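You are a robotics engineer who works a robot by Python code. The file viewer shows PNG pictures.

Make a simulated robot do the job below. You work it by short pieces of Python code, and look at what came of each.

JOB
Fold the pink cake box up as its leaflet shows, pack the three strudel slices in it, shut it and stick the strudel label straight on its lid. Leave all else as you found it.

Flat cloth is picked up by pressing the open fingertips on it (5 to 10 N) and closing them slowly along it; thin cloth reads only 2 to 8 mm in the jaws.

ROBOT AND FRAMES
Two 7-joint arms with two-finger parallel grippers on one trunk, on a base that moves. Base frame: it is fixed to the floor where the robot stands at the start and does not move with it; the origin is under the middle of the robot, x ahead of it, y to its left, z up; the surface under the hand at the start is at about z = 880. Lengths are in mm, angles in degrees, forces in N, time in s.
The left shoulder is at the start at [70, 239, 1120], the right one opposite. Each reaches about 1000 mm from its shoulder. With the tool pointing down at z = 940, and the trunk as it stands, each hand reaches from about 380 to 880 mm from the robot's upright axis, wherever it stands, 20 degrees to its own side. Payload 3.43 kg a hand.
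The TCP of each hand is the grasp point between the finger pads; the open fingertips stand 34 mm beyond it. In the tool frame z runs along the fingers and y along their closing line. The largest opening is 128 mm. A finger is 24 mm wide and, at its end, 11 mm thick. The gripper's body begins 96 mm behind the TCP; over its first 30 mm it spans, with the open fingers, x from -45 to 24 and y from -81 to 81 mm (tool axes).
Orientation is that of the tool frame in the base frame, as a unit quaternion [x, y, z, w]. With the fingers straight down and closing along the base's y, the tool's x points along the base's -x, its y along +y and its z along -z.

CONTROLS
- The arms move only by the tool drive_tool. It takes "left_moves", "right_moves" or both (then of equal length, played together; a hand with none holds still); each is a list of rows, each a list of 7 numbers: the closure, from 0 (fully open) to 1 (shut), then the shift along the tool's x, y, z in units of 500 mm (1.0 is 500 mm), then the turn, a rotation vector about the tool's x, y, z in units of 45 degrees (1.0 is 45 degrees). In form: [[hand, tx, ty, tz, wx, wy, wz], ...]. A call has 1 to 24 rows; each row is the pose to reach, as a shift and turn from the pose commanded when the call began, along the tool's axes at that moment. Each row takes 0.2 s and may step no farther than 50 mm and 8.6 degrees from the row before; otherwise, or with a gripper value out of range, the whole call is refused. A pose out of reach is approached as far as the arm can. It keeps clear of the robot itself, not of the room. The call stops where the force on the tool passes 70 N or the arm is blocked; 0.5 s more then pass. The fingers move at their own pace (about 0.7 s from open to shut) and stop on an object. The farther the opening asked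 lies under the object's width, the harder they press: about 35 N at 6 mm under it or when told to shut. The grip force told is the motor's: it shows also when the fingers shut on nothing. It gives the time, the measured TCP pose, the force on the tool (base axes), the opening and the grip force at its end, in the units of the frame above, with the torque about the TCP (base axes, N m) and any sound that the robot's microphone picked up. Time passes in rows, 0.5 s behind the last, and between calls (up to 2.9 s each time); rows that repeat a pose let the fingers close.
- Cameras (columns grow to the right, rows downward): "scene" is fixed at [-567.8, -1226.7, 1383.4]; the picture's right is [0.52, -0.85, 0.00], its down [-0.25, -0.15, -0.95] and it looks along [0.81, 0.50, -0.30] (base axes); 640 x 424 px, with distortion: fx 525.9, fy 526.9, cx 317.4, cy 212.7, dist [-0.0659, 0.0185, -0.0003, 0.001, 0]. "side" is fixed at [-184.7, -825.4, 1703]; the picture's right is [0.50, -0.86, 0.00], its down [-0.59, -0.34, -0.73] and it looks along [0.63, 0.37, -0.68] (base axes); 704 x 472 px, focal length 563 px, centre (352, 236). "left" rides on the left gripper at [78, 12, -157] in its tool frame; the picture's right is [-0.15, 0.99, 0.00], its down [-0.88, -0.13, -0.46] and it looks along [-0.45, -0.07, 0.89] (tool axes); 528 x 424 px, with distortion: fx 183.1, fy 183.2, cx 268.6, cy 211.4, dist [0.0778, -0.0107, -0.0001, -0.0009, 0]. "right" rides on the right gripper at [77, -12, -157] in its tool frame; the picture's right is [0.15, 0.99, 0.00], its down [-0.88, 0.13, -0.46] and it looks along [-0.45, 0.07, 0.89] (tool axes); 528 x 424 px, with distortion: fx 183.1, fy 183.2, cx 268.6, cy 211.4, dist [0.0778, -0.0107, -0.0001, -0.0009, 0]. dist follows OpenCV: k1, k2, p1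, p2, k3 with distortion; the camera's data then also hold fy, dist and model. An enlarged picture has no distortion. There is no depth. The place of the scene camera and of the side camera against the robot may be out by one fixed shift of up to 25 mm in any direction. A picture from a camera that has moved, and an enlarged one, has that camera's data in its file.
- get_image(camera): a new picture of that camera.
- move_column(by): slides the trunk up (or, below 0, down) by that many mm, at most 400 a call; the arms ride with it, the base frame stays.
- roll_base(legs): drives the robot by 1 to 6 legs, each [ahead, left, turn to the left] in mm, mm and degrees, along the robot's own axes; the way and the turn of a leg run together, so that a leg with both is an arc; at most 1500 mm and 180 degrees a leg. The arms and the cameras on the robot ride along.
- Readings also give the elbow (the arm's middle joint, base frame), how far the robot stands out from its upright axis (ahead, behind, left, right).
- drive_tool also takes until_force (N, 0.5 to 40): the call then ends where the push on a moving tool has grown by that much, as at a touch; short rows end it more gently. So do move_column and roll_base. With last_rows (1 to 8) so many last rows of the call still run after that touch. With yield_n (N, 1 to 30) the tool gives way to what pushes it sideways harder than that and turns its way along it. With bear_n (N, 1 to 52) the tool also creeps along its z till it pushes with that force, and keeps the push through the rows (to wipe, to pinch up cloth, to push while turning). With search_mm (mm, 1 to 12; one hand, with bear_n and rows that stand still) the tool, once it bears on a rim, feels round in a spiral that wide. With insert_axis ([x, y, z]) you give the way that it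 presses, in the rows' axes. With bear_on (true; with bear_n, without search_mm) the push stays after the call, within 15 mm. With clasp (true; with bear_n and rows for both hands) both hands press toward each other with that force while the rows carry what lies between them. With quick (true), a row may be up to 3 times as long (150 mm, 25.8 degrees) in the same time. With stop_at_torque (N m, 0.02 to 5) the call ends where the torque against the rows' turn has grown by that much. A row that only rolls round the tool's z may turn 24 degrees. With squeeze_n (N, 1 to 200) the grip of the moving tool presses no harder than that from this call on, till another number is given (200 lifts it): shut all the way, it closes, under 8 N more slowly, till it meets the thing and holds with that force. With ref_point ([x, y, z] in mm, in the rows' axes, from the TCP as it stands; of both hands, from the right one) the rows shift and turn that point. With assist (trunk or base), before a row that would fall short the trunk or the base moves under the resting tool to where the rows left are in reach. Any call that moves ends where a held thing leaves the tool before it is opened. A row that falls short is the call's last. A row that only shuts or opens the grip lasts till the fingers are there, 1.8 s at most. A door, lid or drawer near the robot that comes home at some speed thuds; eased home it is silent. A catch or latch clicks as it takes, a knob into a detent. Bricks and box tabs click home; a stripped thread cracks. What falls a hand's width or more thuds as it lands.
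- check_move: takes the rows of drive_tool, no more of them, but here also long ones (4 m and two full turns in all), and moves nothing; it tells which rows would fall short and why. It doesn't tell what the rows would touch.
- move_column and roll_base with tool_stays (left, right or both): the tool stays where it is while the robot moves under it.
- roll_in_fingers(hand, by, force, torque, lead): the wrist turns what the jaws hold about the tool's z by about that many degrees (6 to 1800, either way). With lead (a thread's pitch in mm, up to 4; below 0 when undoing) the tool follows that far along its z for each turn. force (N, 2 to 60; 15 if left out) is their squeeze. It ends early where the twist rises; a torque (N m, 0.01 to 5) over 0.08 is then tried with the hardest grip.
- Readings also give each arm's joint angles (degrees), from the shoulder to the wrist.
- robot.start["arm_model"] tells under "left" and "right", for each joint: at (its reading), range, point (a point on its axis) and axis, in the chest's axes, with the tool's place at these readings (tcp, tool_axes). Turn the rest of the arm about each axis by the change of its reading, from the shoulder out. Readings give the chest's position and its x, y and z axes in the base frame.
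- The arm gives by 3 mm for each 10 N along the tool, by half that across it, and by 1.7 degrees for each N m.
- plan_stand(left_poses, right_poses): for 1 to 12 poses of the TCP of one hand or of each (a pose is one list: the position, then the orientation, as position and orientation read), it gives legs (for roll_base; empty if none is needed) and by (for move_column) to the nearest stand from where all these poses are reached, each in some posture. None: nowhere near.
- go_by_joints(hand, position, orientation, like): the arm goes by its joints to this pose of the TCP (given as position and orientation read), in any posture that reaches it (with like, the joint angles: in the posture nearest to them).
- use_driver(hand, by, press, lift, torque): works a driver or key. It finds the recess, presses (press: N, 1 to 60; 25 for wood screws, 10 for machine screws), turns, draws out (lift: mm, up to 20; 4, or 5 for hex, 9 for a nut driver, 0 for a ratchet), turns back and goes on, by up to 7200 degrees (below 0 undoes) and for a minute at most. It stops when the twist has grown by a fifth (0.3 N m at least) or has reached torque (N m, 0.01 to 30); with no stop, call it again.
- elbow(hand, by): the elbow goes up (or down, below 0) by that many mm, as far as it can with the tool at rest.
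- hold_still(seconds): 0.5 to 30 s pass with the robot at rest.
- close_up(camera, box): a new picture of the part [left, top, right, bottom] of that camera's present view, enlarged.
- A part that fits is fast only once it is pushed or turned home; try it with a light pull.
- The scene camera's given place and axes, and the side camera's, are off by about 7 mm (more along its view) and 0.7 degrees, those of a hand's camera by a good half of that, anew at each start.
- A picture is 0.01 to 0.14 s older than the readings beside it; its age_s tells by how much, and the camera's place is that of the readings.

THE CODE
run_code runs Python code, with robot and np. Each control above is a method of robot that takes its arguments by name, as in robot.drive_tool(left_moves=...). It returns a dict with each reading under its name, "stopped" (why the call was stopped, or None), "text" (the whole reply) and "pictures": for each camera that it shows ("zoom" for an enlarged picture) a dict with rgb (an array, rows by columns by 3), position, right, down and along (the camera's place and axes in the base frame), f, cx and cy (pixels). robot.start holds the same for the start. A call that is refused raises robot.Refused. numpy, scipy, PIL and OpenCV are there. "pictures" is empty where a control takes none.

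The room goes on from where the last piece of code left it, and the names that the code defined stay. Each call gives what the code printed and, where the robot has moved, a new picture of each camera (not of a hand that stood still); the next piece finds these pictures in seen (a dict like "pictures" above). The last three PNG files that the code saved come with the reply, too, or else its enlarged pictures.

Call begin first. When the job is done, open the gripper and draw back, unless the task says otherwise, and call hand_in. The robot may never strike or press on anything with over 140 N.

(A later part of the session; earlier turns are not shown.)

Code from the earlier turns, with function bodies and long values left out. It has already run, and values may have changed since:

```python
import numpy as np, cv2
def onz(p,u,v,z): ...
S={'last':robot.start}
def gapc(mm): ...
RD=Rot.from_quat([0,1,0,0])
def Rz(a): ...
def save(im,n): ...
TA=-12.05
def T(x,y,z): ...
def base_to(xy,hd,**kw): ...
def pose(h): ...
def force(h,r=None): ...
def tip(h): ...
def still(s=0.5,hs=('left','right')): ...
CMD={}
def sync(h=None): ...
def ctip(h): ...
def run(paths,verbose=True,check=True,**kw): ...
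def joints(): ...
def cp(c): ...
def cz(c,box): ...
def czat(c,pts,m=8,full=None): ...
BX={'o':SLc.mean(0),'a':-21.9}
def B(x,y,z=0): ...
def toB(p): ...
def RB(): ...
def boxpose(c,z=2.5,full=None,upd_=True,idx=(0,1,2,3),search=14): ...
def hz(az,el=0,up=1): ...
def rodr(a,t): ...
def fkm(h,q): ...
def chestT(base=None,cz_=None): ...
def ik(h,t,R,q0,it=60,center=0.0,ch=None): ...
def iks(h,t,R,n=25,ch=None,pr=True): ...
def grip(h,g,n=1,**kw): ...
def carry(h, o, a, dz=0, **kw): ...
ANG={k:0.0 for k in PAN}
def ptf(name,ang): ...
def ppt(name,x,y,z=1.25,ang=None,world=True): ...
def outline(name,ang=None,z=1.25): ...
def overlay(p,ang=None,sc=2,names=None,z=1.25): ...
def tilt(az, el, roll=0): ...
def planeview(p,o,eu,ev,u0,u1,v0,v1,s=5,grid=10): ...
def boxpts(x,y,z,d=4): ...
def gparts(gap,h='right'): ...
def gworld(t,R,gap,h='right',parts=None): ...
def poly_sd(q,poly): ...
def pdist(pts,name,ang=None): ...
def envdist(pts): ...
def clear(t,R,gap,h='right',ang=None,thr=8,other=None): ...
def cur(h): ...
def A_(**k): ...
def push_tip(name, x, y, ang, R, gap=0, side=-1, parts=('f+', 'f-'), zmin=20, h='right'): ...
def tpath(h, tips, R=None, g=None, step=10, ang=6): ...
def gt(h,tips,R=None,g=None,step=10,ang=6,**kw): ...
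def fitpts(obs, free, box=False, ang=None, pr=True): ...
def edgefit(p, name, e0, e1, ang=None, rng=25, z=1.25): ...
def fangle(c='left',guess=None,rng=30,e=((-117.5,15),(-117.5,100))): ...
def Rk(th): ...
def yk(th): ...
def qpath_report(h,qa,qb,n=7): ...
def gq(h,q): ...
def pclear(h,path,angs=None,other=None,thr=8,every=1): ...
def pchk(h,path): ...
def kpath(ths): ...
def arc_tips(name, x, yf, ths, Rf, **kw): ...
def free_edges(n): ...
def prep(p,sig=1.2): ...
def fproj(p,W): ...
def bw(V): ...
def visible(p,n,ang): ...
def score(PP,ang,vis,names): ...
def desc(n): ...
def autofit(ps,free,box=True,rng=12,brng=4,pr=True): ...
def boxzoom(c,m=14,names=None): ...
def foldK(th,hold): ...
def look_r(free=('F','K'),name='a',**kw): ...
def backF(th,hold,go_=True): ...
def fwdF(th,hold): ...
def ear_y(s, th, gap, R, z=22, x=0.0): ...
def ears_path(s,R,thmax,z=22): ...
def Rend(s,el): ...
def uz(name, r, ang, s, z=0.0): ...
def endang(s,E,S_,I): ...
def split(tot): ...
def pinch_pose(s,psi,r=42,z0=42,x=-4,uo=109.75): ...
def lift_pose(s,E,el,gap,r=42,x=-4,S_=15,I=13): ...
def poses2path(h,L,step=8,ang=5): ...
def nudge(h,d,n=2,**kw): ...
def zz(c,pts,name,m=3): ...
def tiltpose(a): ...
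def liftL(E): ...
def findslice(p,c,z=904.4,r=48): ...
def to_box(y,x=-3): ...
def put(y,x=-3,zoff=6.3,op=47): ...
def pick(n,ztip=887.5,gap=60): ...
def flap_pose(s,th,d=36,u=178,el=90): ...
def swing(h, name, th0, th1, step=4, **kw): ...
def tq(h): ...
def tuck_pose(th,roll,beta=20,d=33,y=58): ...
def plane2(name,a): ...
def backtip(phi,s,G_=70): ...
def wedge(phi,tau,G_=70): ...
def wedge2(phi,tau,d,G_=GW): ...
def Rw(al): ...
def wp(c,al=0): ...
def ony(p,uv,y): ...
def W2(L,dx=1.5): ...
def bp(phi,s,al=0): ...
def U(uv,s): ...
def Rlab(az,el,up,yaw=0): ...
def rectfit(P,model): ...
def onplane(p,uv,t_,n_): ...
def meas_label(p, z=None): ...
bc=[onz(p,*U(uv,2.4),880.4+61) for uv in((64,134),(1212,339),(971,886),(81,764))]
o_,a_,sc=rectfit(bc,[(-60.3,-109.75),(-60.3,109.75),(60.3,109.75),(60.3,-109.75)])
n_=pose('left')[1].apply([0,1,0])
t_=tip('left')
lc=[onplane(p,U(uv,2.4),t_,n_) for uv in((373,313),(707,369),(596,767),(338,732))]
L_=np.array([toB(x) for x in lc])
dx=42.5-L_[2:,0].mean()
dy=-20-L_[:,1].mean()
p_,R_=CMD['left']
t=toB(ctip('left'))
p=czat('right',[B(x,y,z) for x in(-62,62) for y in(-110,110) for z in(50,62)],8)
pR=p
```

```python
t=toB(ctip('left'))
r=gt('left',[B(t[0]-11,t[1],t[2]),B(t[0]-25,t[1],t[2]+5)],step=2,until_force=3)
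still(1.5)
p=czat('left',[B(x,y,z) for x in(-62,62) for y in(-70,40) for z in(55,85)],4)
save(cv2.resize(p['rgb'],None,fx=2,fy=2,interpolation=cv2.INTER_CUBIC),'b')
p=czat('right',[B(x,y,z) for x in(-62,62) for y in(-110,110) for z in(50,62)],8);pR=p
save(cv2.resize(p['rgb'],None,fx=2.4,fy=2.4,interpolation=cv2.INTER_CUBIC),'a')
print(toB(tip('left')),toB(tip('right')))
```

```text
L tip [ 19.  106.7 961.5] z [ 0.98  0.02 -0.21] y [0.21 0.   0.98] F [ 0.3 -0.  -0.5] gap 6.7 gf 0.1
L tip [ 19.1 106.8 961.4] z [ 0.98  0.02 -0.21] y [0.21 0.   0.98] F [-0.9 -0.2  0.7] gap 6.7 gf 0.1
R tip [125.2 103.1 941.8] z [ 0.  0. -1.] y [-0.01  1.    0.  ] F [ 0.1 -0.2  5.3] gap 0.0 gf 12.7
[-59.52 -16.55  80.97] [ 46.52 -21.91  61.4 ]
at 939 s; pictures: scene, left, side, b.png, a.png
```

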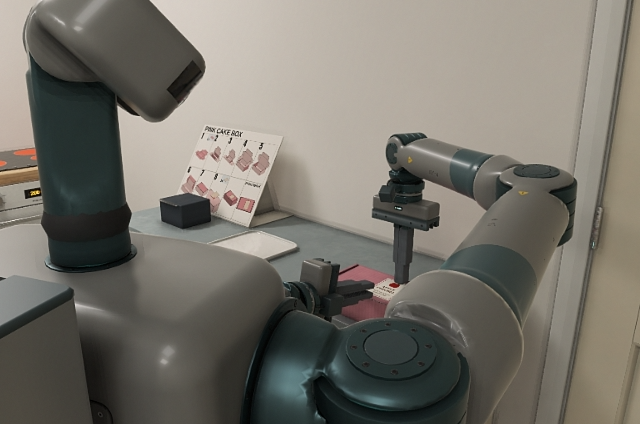

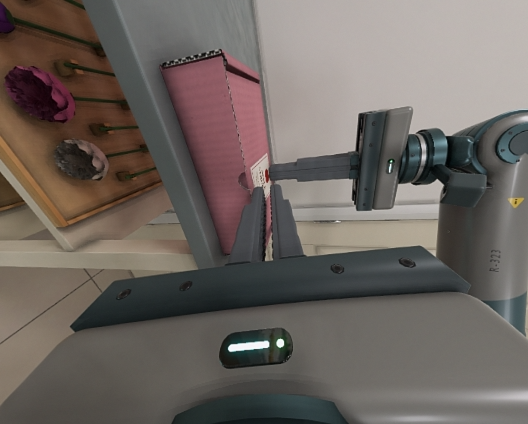

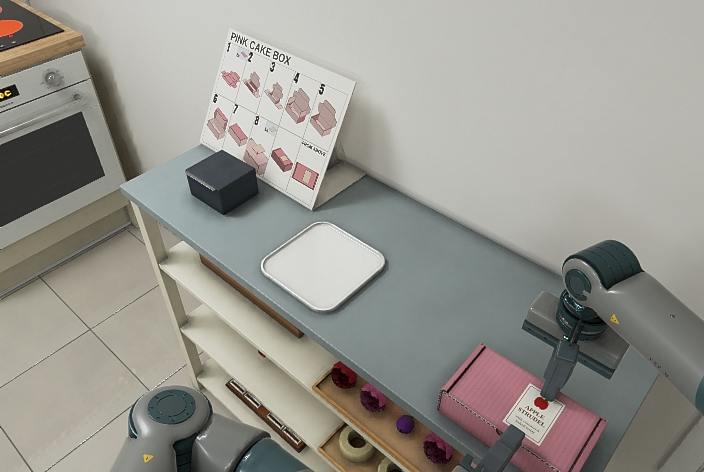

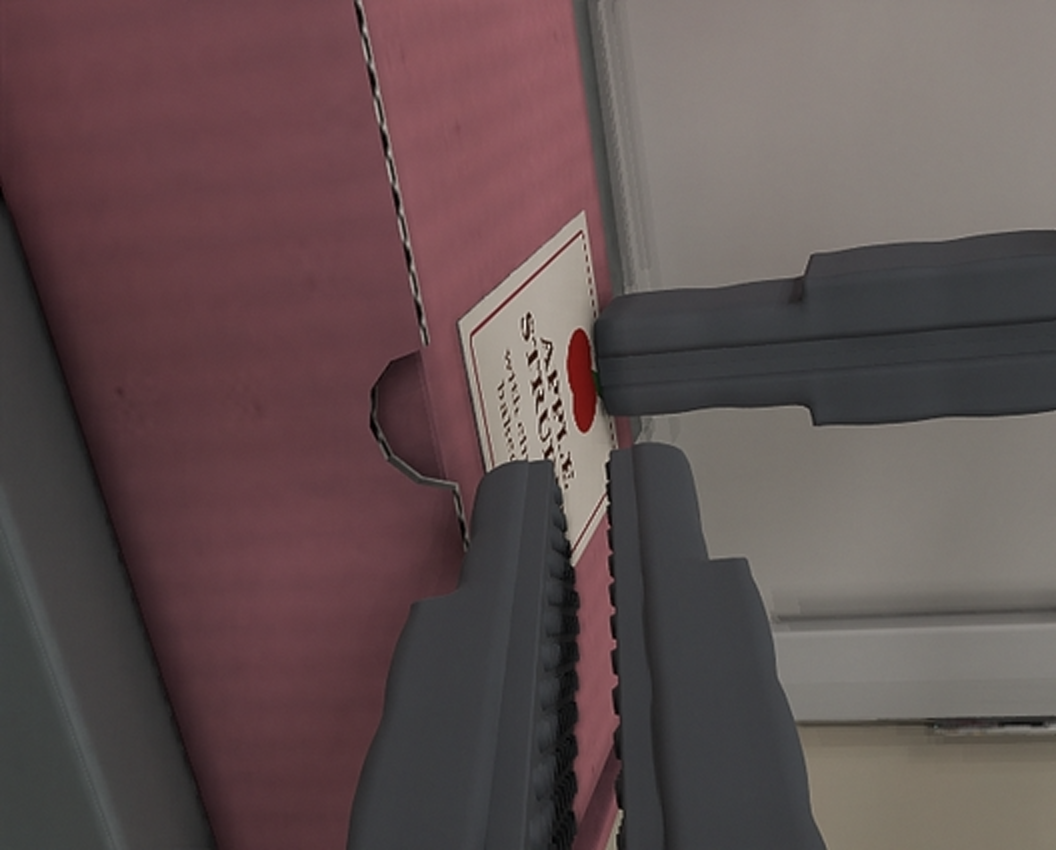

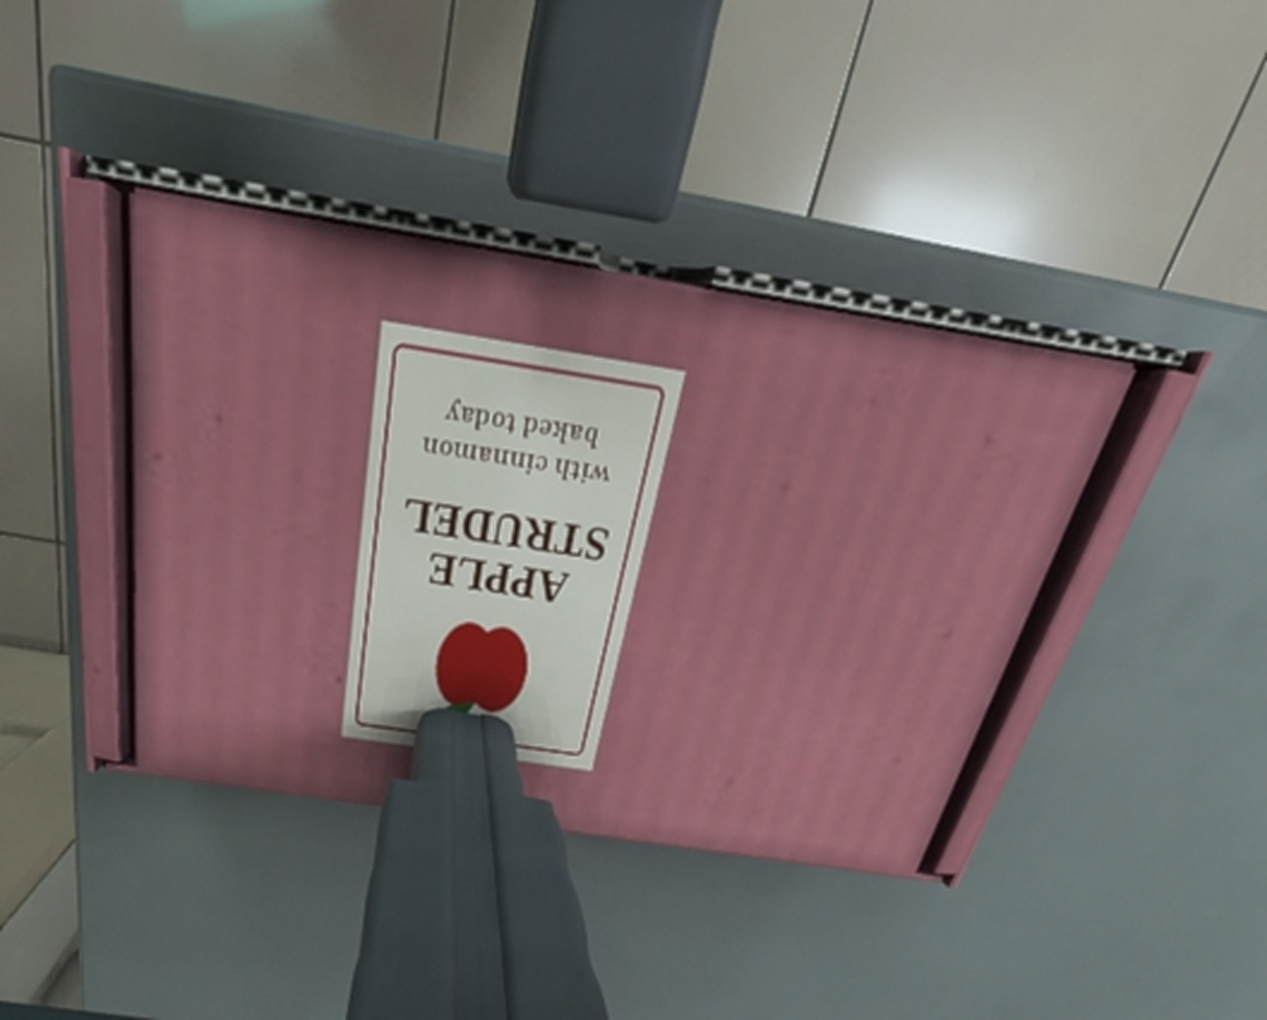

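```python
def lidz(x): return 880.4+61.3-(58.8-x)*np.tan(np.radians(1.3))
def check_label(p,bcs,lcs,s=2.4):
    bc=[onz(p,*U(uv,s),880.4+61) for uv in bcs]
    o_,a_,sc=rectfit(bc,[(-60.3,-109.75),(-60.3,109.75),(60.3,109.75),(60.3,-109.75)]);BX['o'][:]=o_;BX['a']=a_
    lc=[toB(onz(p,*U(uv,s),lidz(x)+0.3)) for uv,x in zip(lcs,(-42,-42,42,42))]
    print('box',o_,a_,sc);print(np.round(lc,1));print('label',rectfit(lc,[(-42.5,-30),(-42.5,30),(42.5,30),(42.5,-30)]))
check_label(pR,((60,147),(1213,353),(956,887),(89,771)),((382,321),(686,372),(591,770),(341,736)))
t=toB(ctip('left'))
gt('left',[B(t[0]-22,t[1]+10,t[2]+25)],step=8,verbose=False)
sync('right')
def press(x,y,F=7,hold=1.0):
    gt('right',[(ctip('right')*[1,1,0]+[0,0,880.4+68],RB()*RD,1.0),B(x,y,68),B(x,y,64)],step=6,verbose=False)
    r=gt('right',[B(x,y,53)],step=1,until_force=F*0.6,verbose=False)
    p_,R_=CMD['right']
    r=run({'right':[(p_,R_,1.0)]*int(hold/0.2)},check=False,bear_n=F,verbose=False)
    print('pressed at',np.round(toB(tip('right')),1),'F',np.round(force('right'),1),[l for l in r['text'].split('\n') if 'ound' in l])
press(5,-20,8,1.6)
p=czat('left',[B(x,y,z) for x in(-62,62) for y in(-110,110) for z in(30,85)],4)
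save(cv2.resize(p['rgb'],None,fx=2,fy=2,interpolation=cv2.INTER_CUBIC),'b')
```

```text
box [ 78.85 124.43] 0.8930198446378602 1.0046916878848147
[[-42.9 -50.3  59.3]
 [-42.9  10.2  59.3]
 [ 42.6  10.1  61.2]
 [ 42.8 -50.4  61.2]]
label (array([ -0.1 , -20.13]), np.float64(-0.016940606194508906), np.float64(1.0078303888626345))
R tip [ 83.4 105.4 940.9] z [ 0.  0. -1.] y [-0.02  1.    0.  ] F [-0.5  0.5  1. ] gap 0.0 gf 12.6
STOPPED stopped in row 7 (right hand): the force on the tool changed by as much as was asked; the commanded pose now lies on the row's line, as far along as the tool got
pressed at [  4.1 -19.2  60.2] F [-1.  -0.7  7.9] []
at 946 s; pictures: scene, right, left, side, b.png
```

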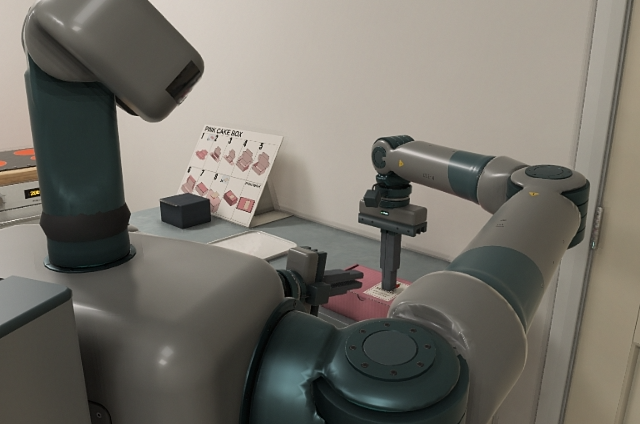

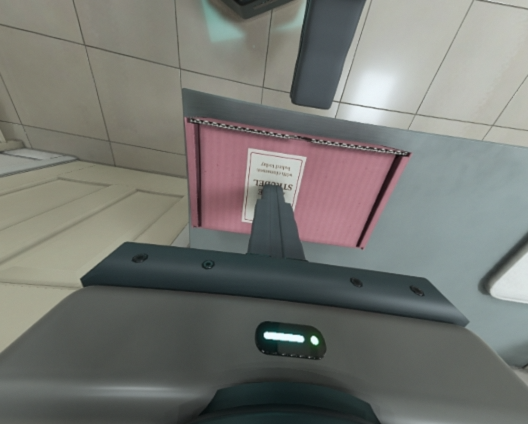

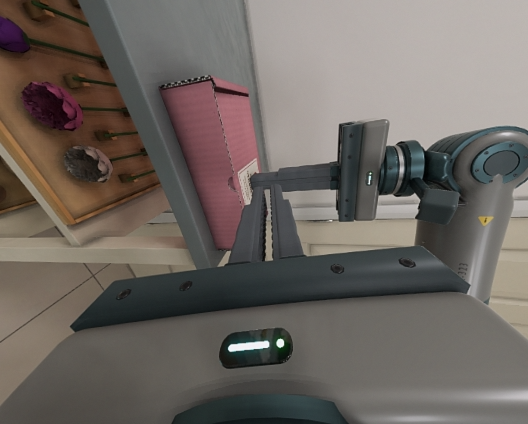

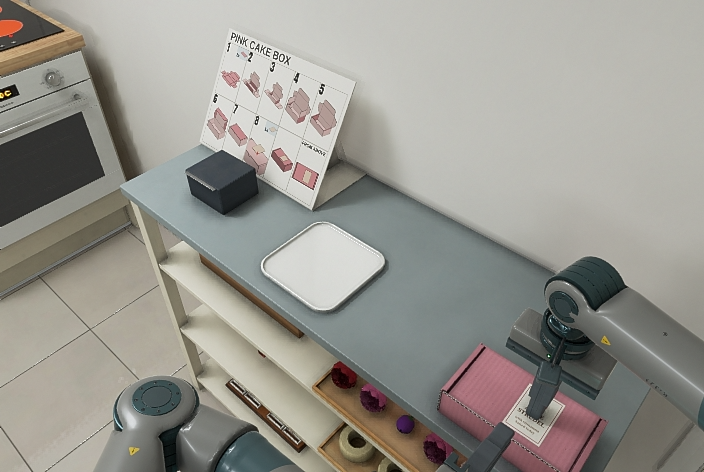

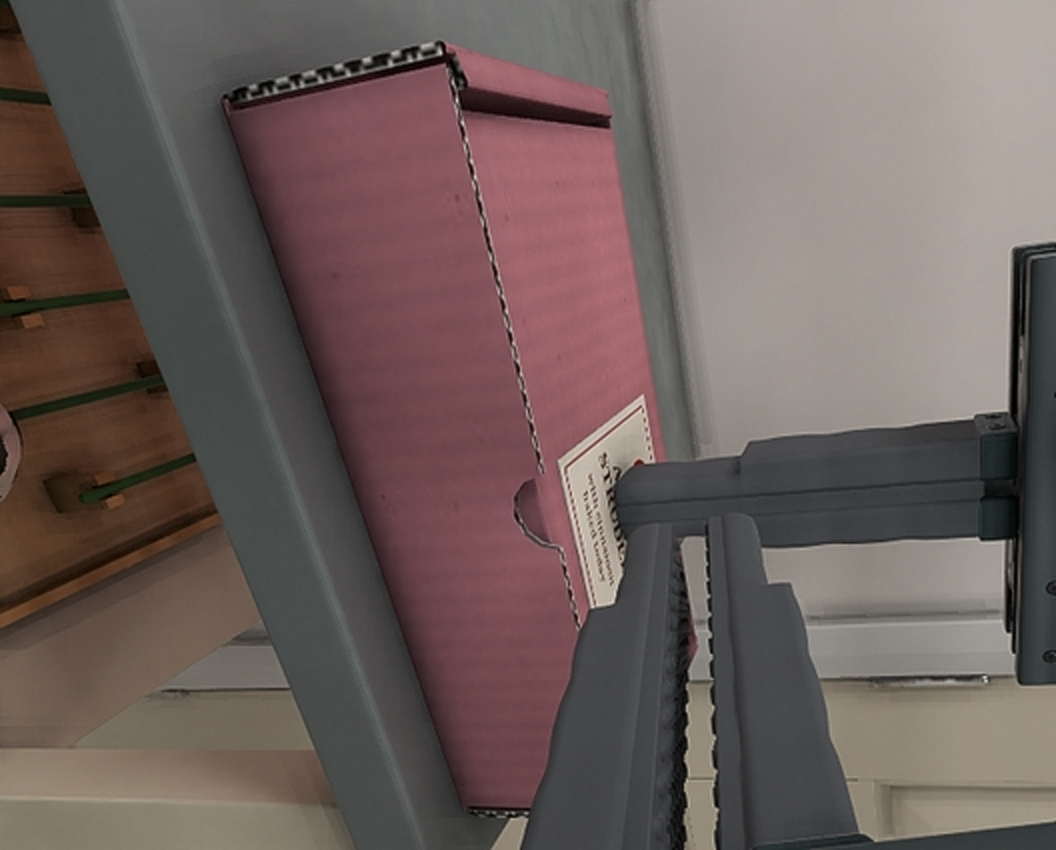

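```python
path=tpath('left',[([-25,200,1020],Rlab(0,12,1,8),gapc(40)),([-50,400,1070],Rlab(0,12,1,10))],step=20,ang=5)
pclear('left',path,thr=15,every=2,other=cur('right'))
if pchk('left',path): run({'left':path})
import io,contextlib
for x,y,F in((30,-20,10),(30,-1,8),(30,-39,8),(0,-39,8),(0,-1,8),(-30,-1,7),(-30,-20,7),(-30,-39,7)):
    b=io.StringIO()
    with contextlib.redirect_stdout(b): press(x,y,F,1.4)
    print(b.getvalue().strip().split('\n')[-1])
gt('right',[ctip('right')+[0,0,12],B(75,-20,135)],step=10)
still(1.0,['right'])
p=czat('right',[B(x,y,z) for x in(-62,62) for y in(-110,110) for z in(50,62)],8);pR=p
save(cv2.resize(p['rgb'],None,fx=2.4,fy=2.4,interpolation=cv2.INTER_CUBIC),'a')
p=czat('side',[B(x,y,z) for x in(-62,62) for y in(-110,110) for z in(0,62)],8)
save(cv2.resize(p['rgb'],None,fx=1.7,fy=1.7,interpolation=cv2.INTER_CUBIC),'b')
```

```text
every row is in reach
L tip [ -51.8  398.5 1069.9] z [ 0.96  0.17 -0.21] y [0.21 0.04 0.98] F [-0.   0.5  0.6] gap 39.8 gf 0.0
pressed at [ 29.7 -19.9  60.6] F [-1.2 -2.8 10.9] []
pressed at [30.8  1.2 61.7] F [ 1.  -0.9  6.9] []
pressed at [ 29.4 -39.7  61.6] F [0.7 0.5 8.6] []
pressed at [ -0.3 -39.2  59.5] F [-0.4  1.1  6.6] []
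pressed at [ 0.2 -2.6 59.1] F [-0.1  1.1  7.9] []
pressed at [-30.4  -0.8  59.5] F [-0.1  0.6  7.4] []
pressed at [-30.  -19.3  59.1] F [-0.5  0.7  7.9] []
pressed at [-29.2 -38.1  58.3] F [0.9 0.6 7.4] []
  !!  right off by [ 0.46 -0.41 -4.6 ] [0.39 0.42 0.11] F 0.8660254037844386
R tip [ 154.4  105.  1010.8] z [-0.01 -0.01 -1.  ] y [-0.01  1.   -0.01] F [0.5 0.  0.7] gap 0.0 gf 12.6
R tip [ 154.4  105.1 1010.8] z [-0.01 -0.   -1.  ] y [-0.02  1.   -0.  ] F [ 1.  -0.8  0.3] gap 0.0 gf 12.8
at 995 s; pictures: scene, right, left, side, a.png, b.png
```

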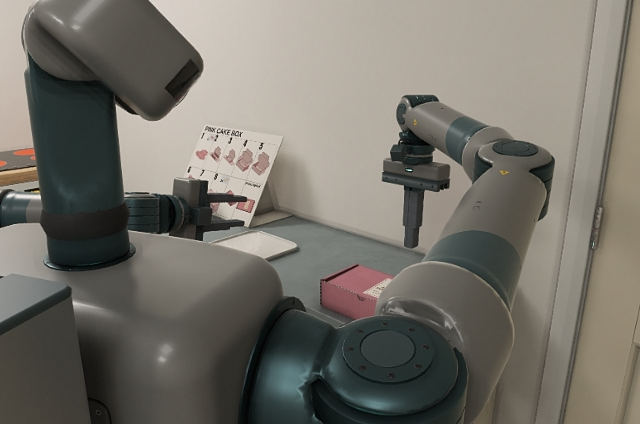

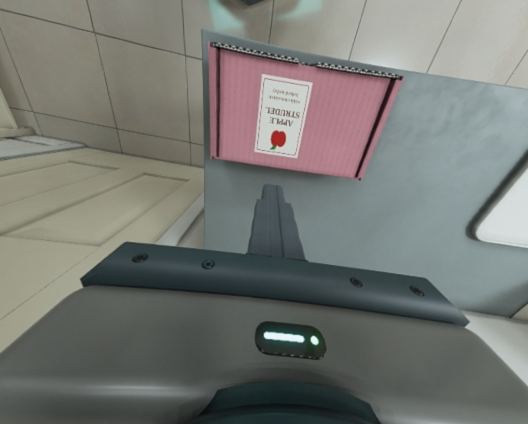

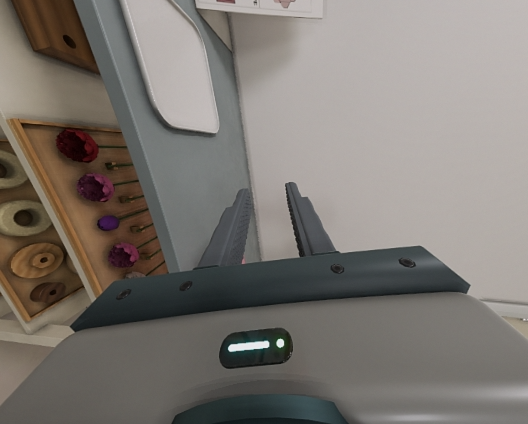

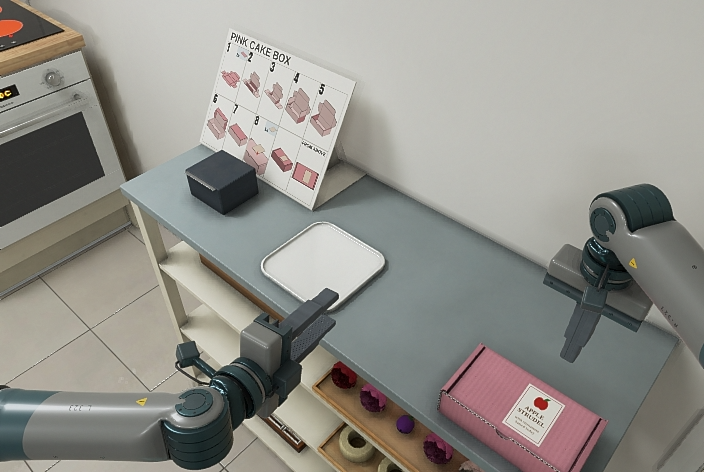

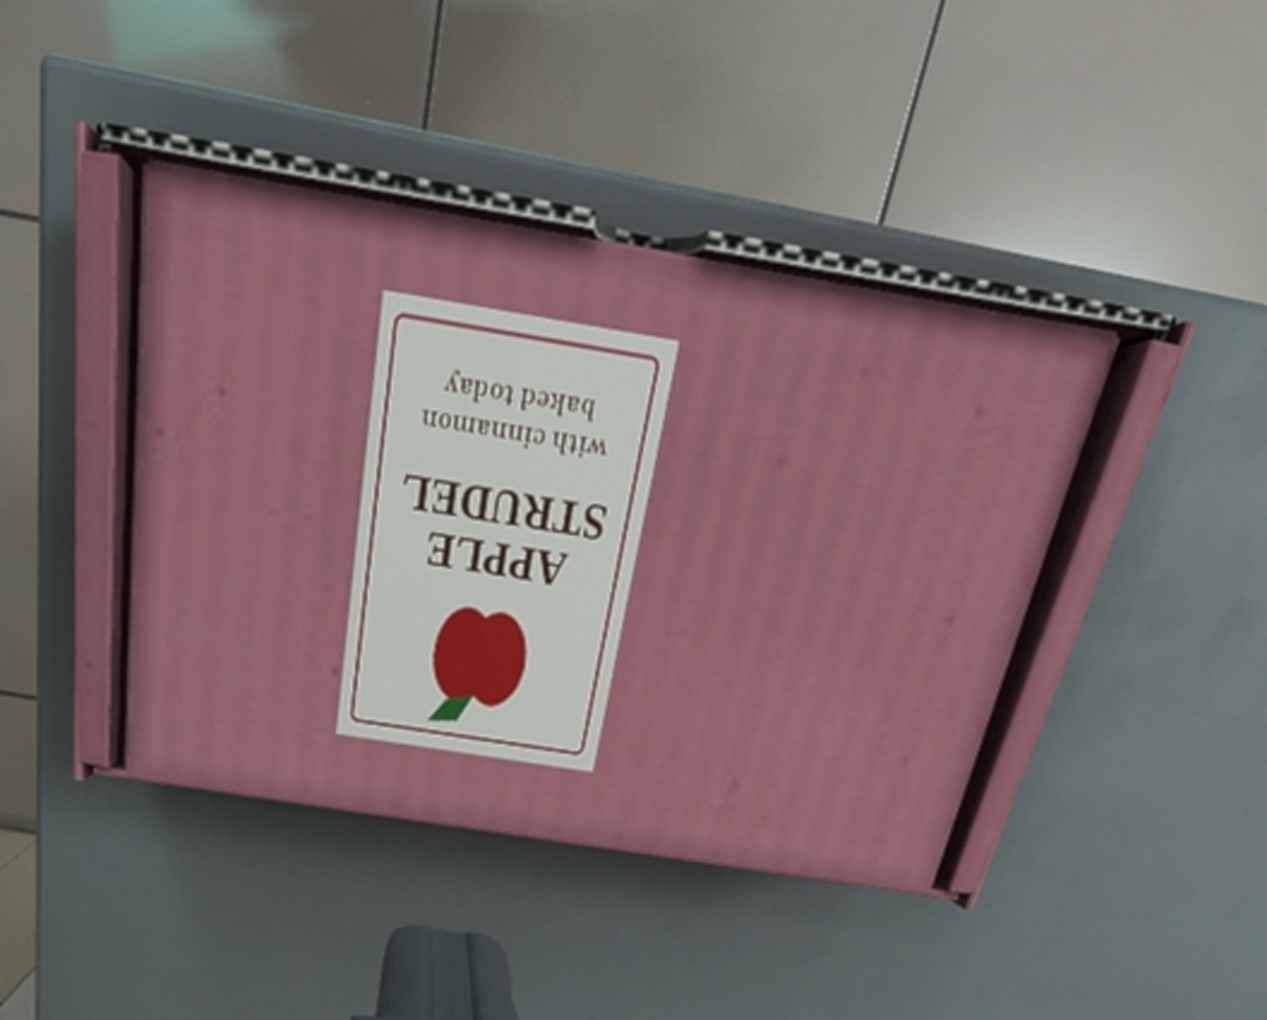

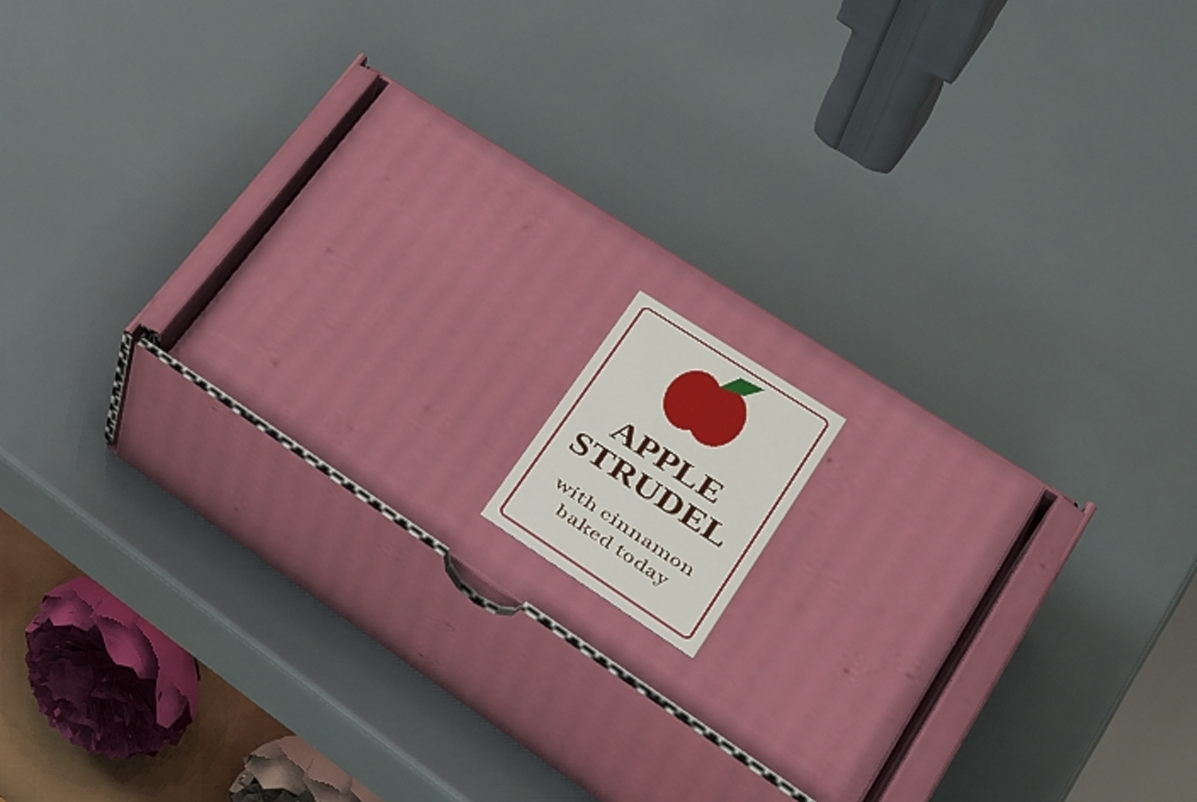

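```python
check_label(pR,((78,122),(1194,324),(973,909),(75,780)),((383,291),(679,341),(592,771),(336,733)))
b=io.StringIO()
with contextlib.redirect_stdout(b): press(0,-24,5,1.0)
print(b.getvalue().strip().split('\n')[-1])
p_,R_=CMD['right'];d=RB().apply([0,1,0])
r=run({'right':[(p_+d*k,R_,1.0) for k in(1,2,3,4,5,6,7,8)]},check=False,bear_n=5)
gt('right',[ctip('right')+[0,0,12],B(75,-20,135)],step=10,verbose=False)
still(1.0,['right'])
p=czat('right',[B(x,y,z) for x in(-62,62) for y in(-110,110) for z in(50,62)],8);pR=p
save(cv2.resize(p['rgb'],None,fx=2.4,fy=2.4,interpolation=cv2.INTER_CUBIC),'a')
```

```text
box [ 79.35 124.66] 0.9353544020187023 0.9962007932195219
[[-43.3 -49.8  59.3]
 [-43.4   9.7  59.3]
 [ 41.    9.9  61.2]
 [ 41.1 -50.   61.2]]
label (array([ -1.15, -20.04]), np.float64(0.06743893843602711), np.float64(0.9938065482639987))
pressed at [  0.1 -24.7  59.9] F [-0.4 -2.2  6.2] []
R tip [ 79.  107.7 940.1] z [-0. -0. -1.] y [-0.01  1.   -0.  ] F [ 1.5 -2.1  5.7] gap 0.0 gf 12.4
R tip [ 156.7  107.2 1013.1] z [-0.01 -0.   -1.  ] y [-0.01  1.   -0.  ] F [-0.3  0.   0.2] gap 0.0 gf 12.8
at 1010 s; pictures: scene, side, a.png
```

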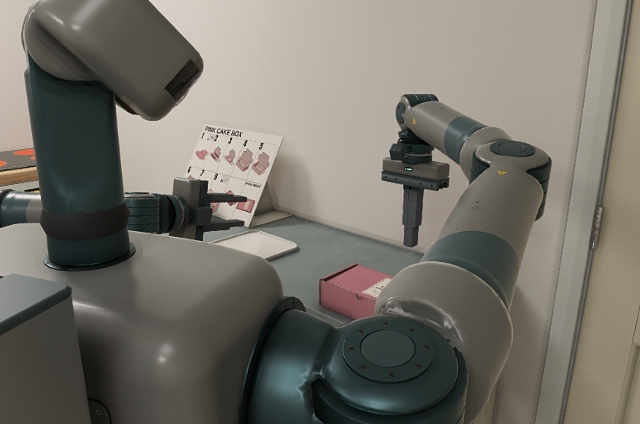

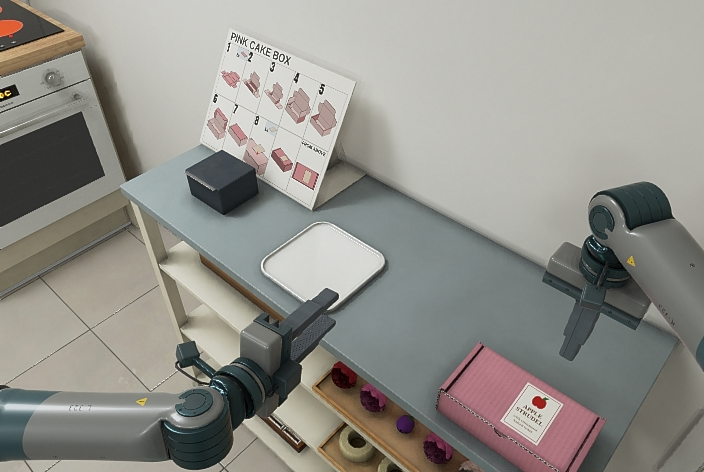

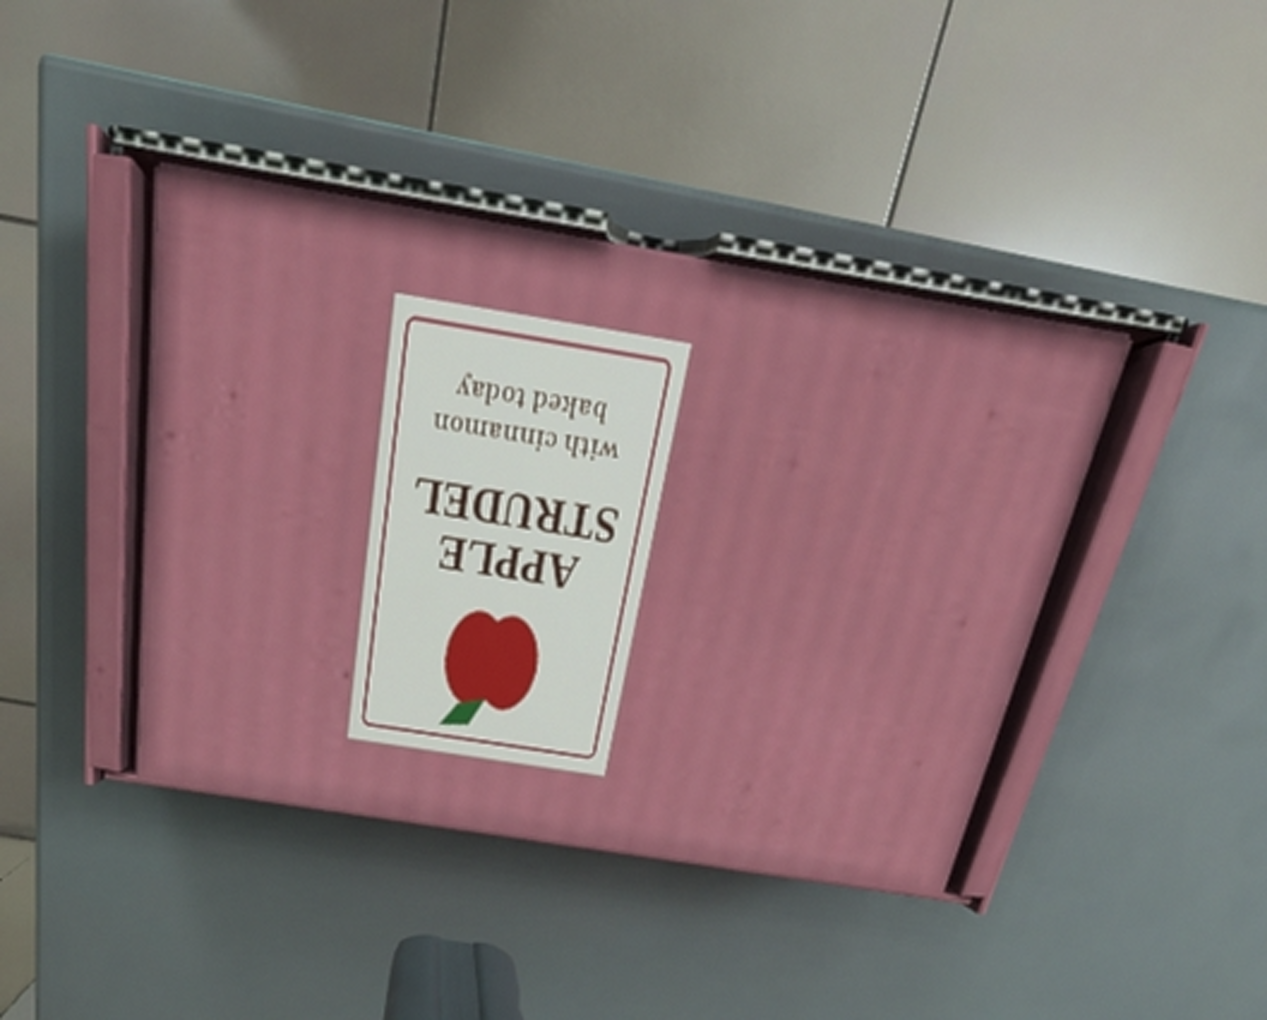

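```python
check_label(pR,((89,124),(1206,326),(986,913),(86,784)),((395,293),(692,344),(604,775),(347,737)))
gt('right',[(B(20,-60,220),RB()*RD,0.0),([-20,-150,1110],Rz(-10)*RD)],step=25,squeeze_n=200)
gt('left',[([-60,440,1100],Rlab(0,12,1,14),0.0)],step=20,squeeze_n=200)
base_to(T(-760,100,0),TA+25);sync()
still(10)
p=czat('side',[B(x,y,z) for x in(-62,62) for y in(-110,110) for z in(0,62)],8)
save(cv2.resize(p['rgb'],None,fx=1.7,fy=1.7,interpolation=cv2.INTER_CUBIC),'b')
p=cp('scene');p=czat('scene',[B(x,y,z) for x in(-62,62) for y in(-110,110) for z in(0,62)],14,full=p)
save(cv2.resize(p['rgb'],None,fx=1.7,fy=1.7,interpolation=cv2.INTER_CUBIC),'c')
s0=robot.start['pictures']['side']['rgb'];s1=cp('side')['rgb']
save(np.concatenate([s0,s1],1),'a')
```

```text
box [ 79.69 127.4 ] 1.0160387596323197 0.9979165986751252
[[-43.4 -49.9  59.3]
 [-43.4   9.9  59.3]
 [ 41.1  10.   61.2]
 [ 41.2 -50.1  61.2]]
label (array([ -1.12, -20.02]), np.float64(-0.02444529038372974), np.float64(0.9964440834075148))
R tip [ -19.8 -151.1 1108. ] z [ 0.  0. -1.] y [0.18 0.98 0.  ] F [-0.5 -0.  -0.4] gap 127.8 gf 0.2
L tip [ -58.2  438.9 1100.9] z [ 0.95  0.23 -0.21] y [0.21 0.05 0.98] F [ 0.8 -0.  -0.4] gap 127.8 gf 0.0
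[-504.7, -677.3, 12.9] None T [-760.5    94.11    0.  ]
L tip [-214.8  624.7 1100.3] z [ 0.95  0.24 -0.21] y [0.21 0.05 0.98] F [-0.6 -0.6 -1.3] gap 127.8 gf 0.0
R tip [-169.    34.4 1108.1] z [ 0.  0. -1.] y [0.17 0.99 0.  ] F [-0.5 -1.   0.4] gap 127.8 gf 0.1
at 1029 s; pictures: scene, right, left, side, b.png, c.png, a.png
```

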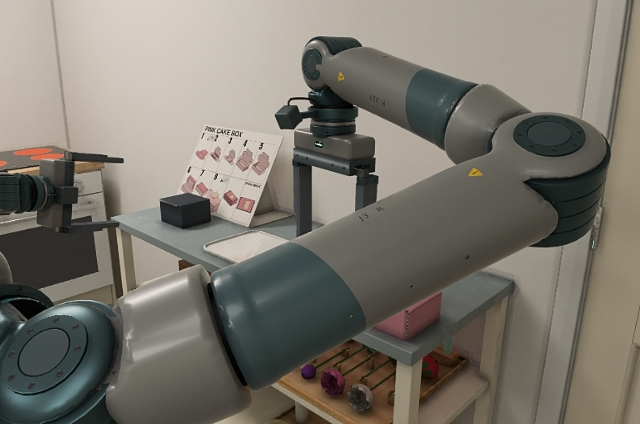

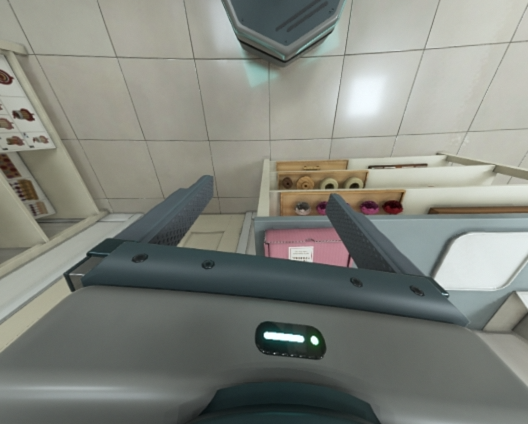

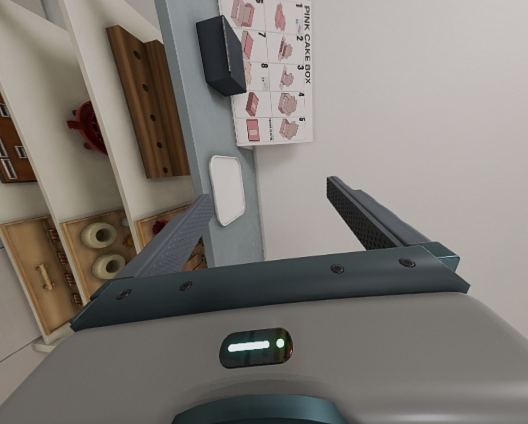

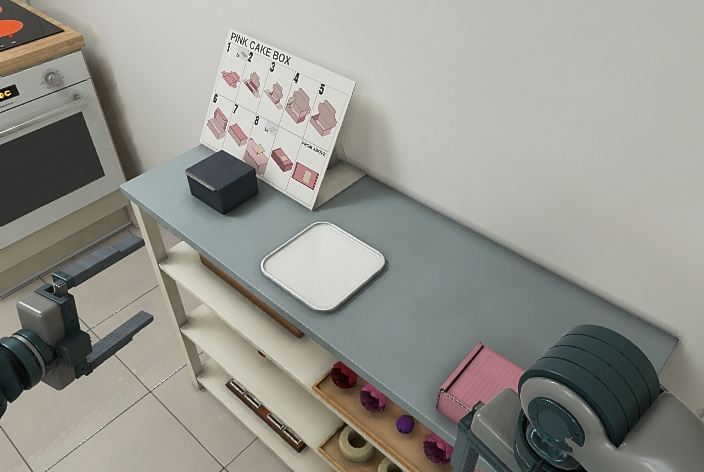

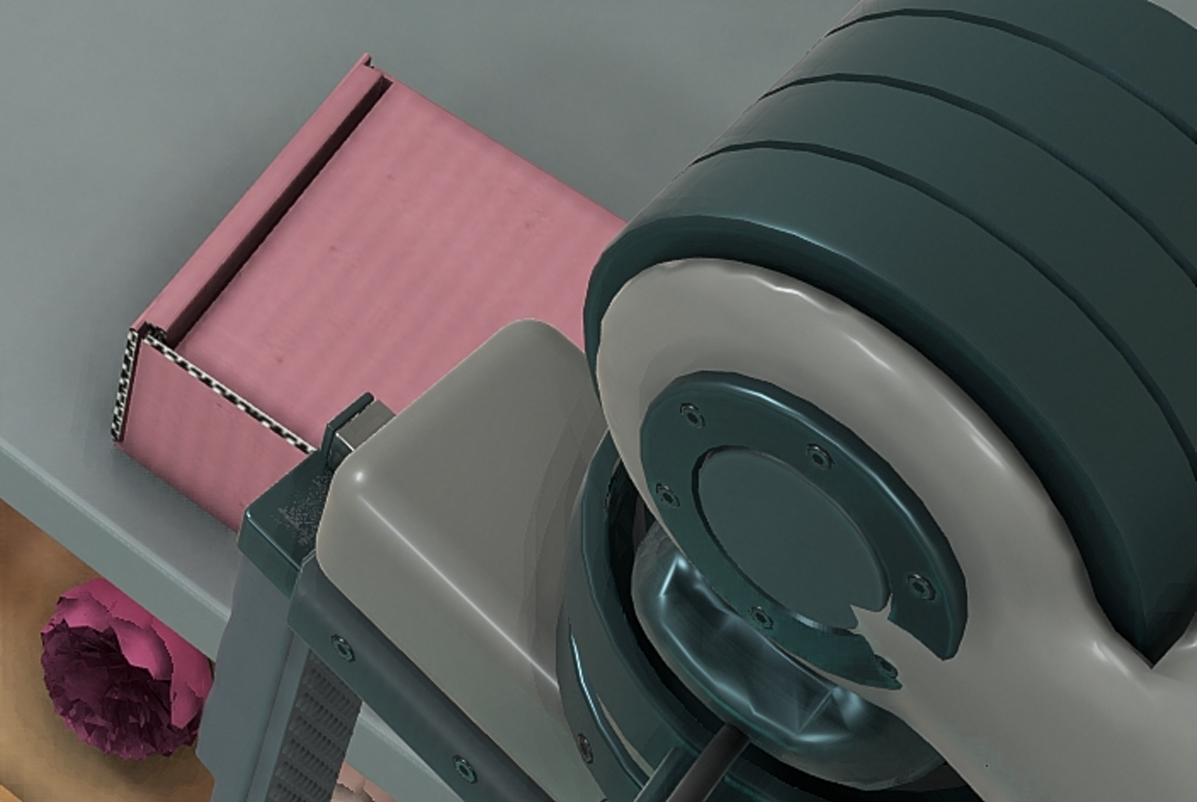

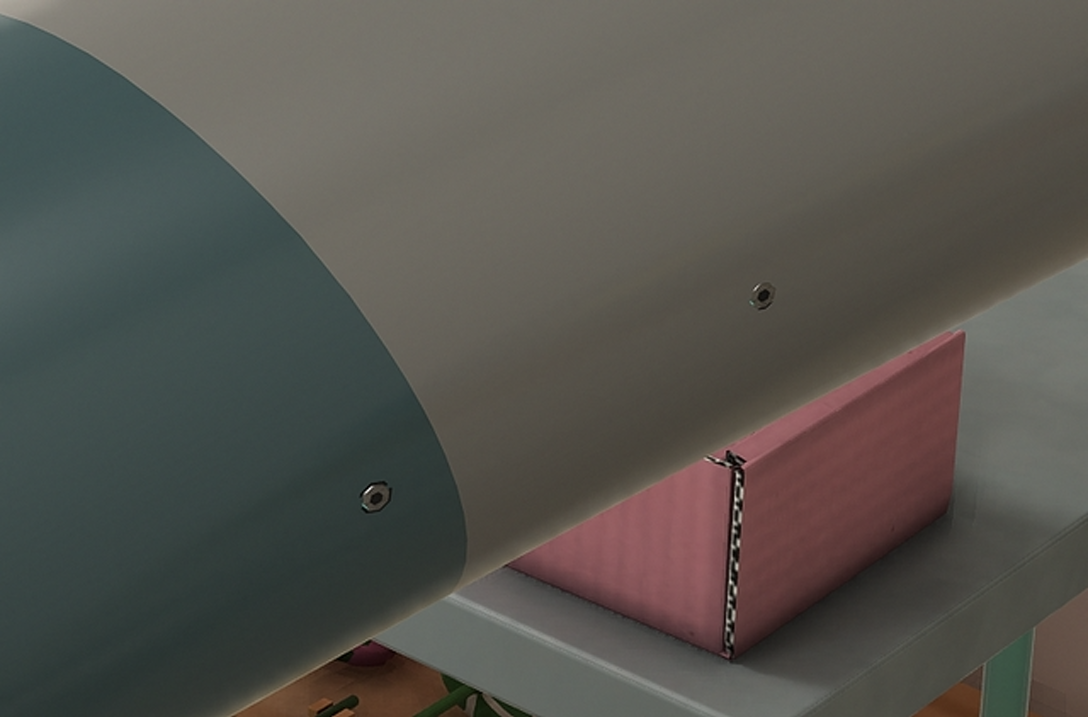

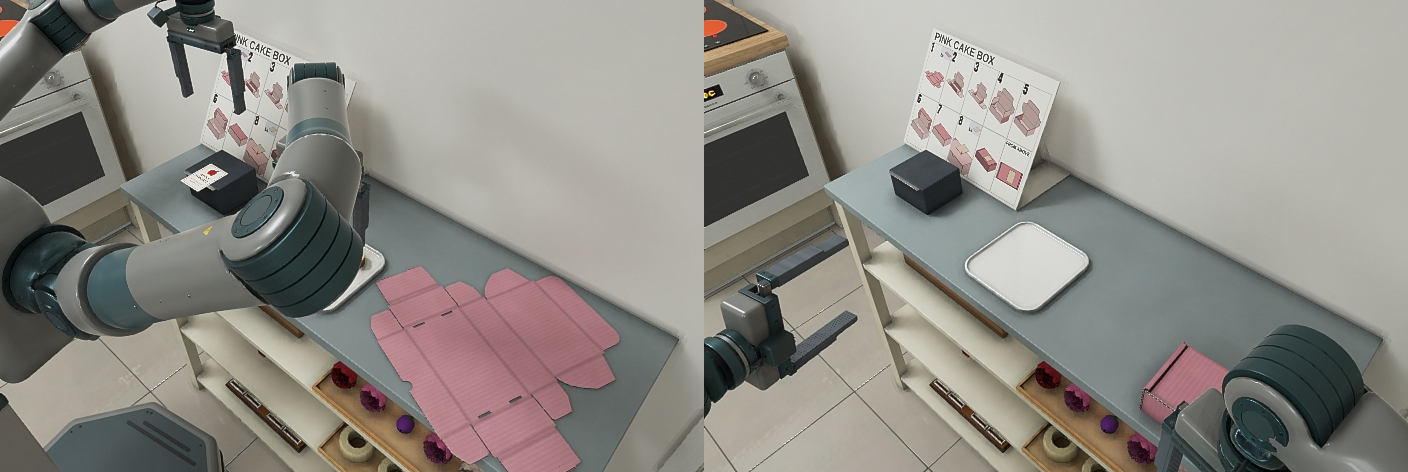

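```python
p=cp('side')
sl=[onz(p,u,v,882.9) for u,v in((419,324),(447,312),(485,414),(515,401))];print(np.round(sl))
o0=np.mean(sl,0);d=(sl[0]+sl[1]-sl[2]-sl[3]);print(o0,np.degrees(np.arctan2(d[1],d[0]))-90,BX)
cT,Rc=chestT();qR=np.array(S['last']['right_joint angles']);print(qR)
for base in((-600,120,15),(-540,150,10)):
    ch=(np.array([base[0],base[1],cT[2]]),Rz(base[2]))
    for tp in(B(0,-135,28),B(0,-68,24),[o0[0],o0[1]-68,904]):
        q,e,pts=ik('right',tp,RB()*tilt(90,25,180),[64,59,-79,97,-26,52,-90],center=0.1,ch=ch);print(base,np.round(q),round(e,4),np.round(pts[3]),np.round(pts[5]))
```

```text
[[140. 361. 883.]
 [198. 339. 883.]
 [ 65. 171. 883.]
 [118. 147. 883.]]
[130.24 254.59 882.9 ] -22.2013790887858 {'o': array([ 79.69, 127.4 ]), 'a': np.float64(1.0160387596323197)}
[120.6  54.  -92.8 110.  -65.4 104.  -86.9]
(-600, 120, 15) [ 57.  67. -63.  89. -40.  58. -78.] 0.0 [-208. -416. 1050.] [  86. -252. 1022.]
(-600, 120, 15) [ 59.  62. -65.  92. -45.  52. -72.] 0.0 [-183. -390. 1039.] [  85. -185. 1018.]
(-600, 120, 15) [ 66.  46. -70.  82. -51.  48. -65.] 0.0 [-112. -290. 1026.] [ 135.  -58. 1018.]
(-540, 150, 10) [ 56.  68. -63.  96. -40.  57. -77.] 0.0 [-204. -423. 1051.] [  86. -252. 1022.]
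(-540, 150, 10) [ 58.  63. -66. 100. -46.  50. -70.] 0.0 [-176. -400. 1038.] [  85. -185. 1018.]
(-540, 150, 10) [ 66.  47. -72.  92. -54.  45. -61.] 0.0 [ -94. -307. 1024.] [ 135.  -58. 1018.]
at 1029 s; pictures: none, as the robot has not moved
```

```python
base_to(T(-560,140,0),TA+12);sync();print(tip('left'),tip('right'))
Rs=RB()*tilt(90,25,180)
path=tpath('right',[([40,-170,1070],Rz(-45)*RD,0.0),([70,-130,1010],RB()*tilt(90,70,180)),(B(-0.3,-185,60),RB()*tilt(90,35,180)),(B(-0.3,-128,27),Rs)],step=28,ang=7)
pclear('right',path,thr=12,every=2,other=cur('left'))
if pchk('right',path):
    run({'right':path});joints()
    still(0.5,['right'])
    bxs=[B(x,y,z) for x in(-62,62) for y in(-110,110) for z in(0,62)]
    ps=[czat('right',bxs,10),czat('side',bxs,10)]
    ANG.update(F=89.3,K=90.8,lid=90.7)
    autofit(ps,[],rng=1,brng=3)
    save(overlay(ps[0],names=['ER','F','SR','SL','lid']),'a');print(toB(tip('right')))
```

```text
[-297.2, -668.5, -0.1] None T [-559.41  146.03    0.  ]
[  88.63  533.91 1099.6 ] [  -0.12  -50.93 1105.9 ]
every row is in reach
R tip [ 81.1  -1.6 907.6] z [-0.02  0.91 -0.42] y [ 1.    0.02 -0.  ] F [-0.1 -0.2 -0.3] gap 127.8 gf 0.1
left [89.4, 61.2, -86.3, 130.6, 17.4, -60.0, -10.1] elbow [-390.  793. 1147.]
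right [78.8, 70.1, -93.6, 95.8, -26.5, 50.5, -87.7] elbow [-191. -426. 1106.]
R tip [ 82.4  -1.8 907.5] z [-0.02  0.91 -0.42] y [ 1.    0.02 -0.  ] F [ 0.2  0.5 -0.4] gap 127.8 gf 0.1
box [ 82.1 128.7] 1.4 {}
[  -2.88 -130.48   27.1 ]
at 1037 s; pictures: scene, right, left, side, a.png
```

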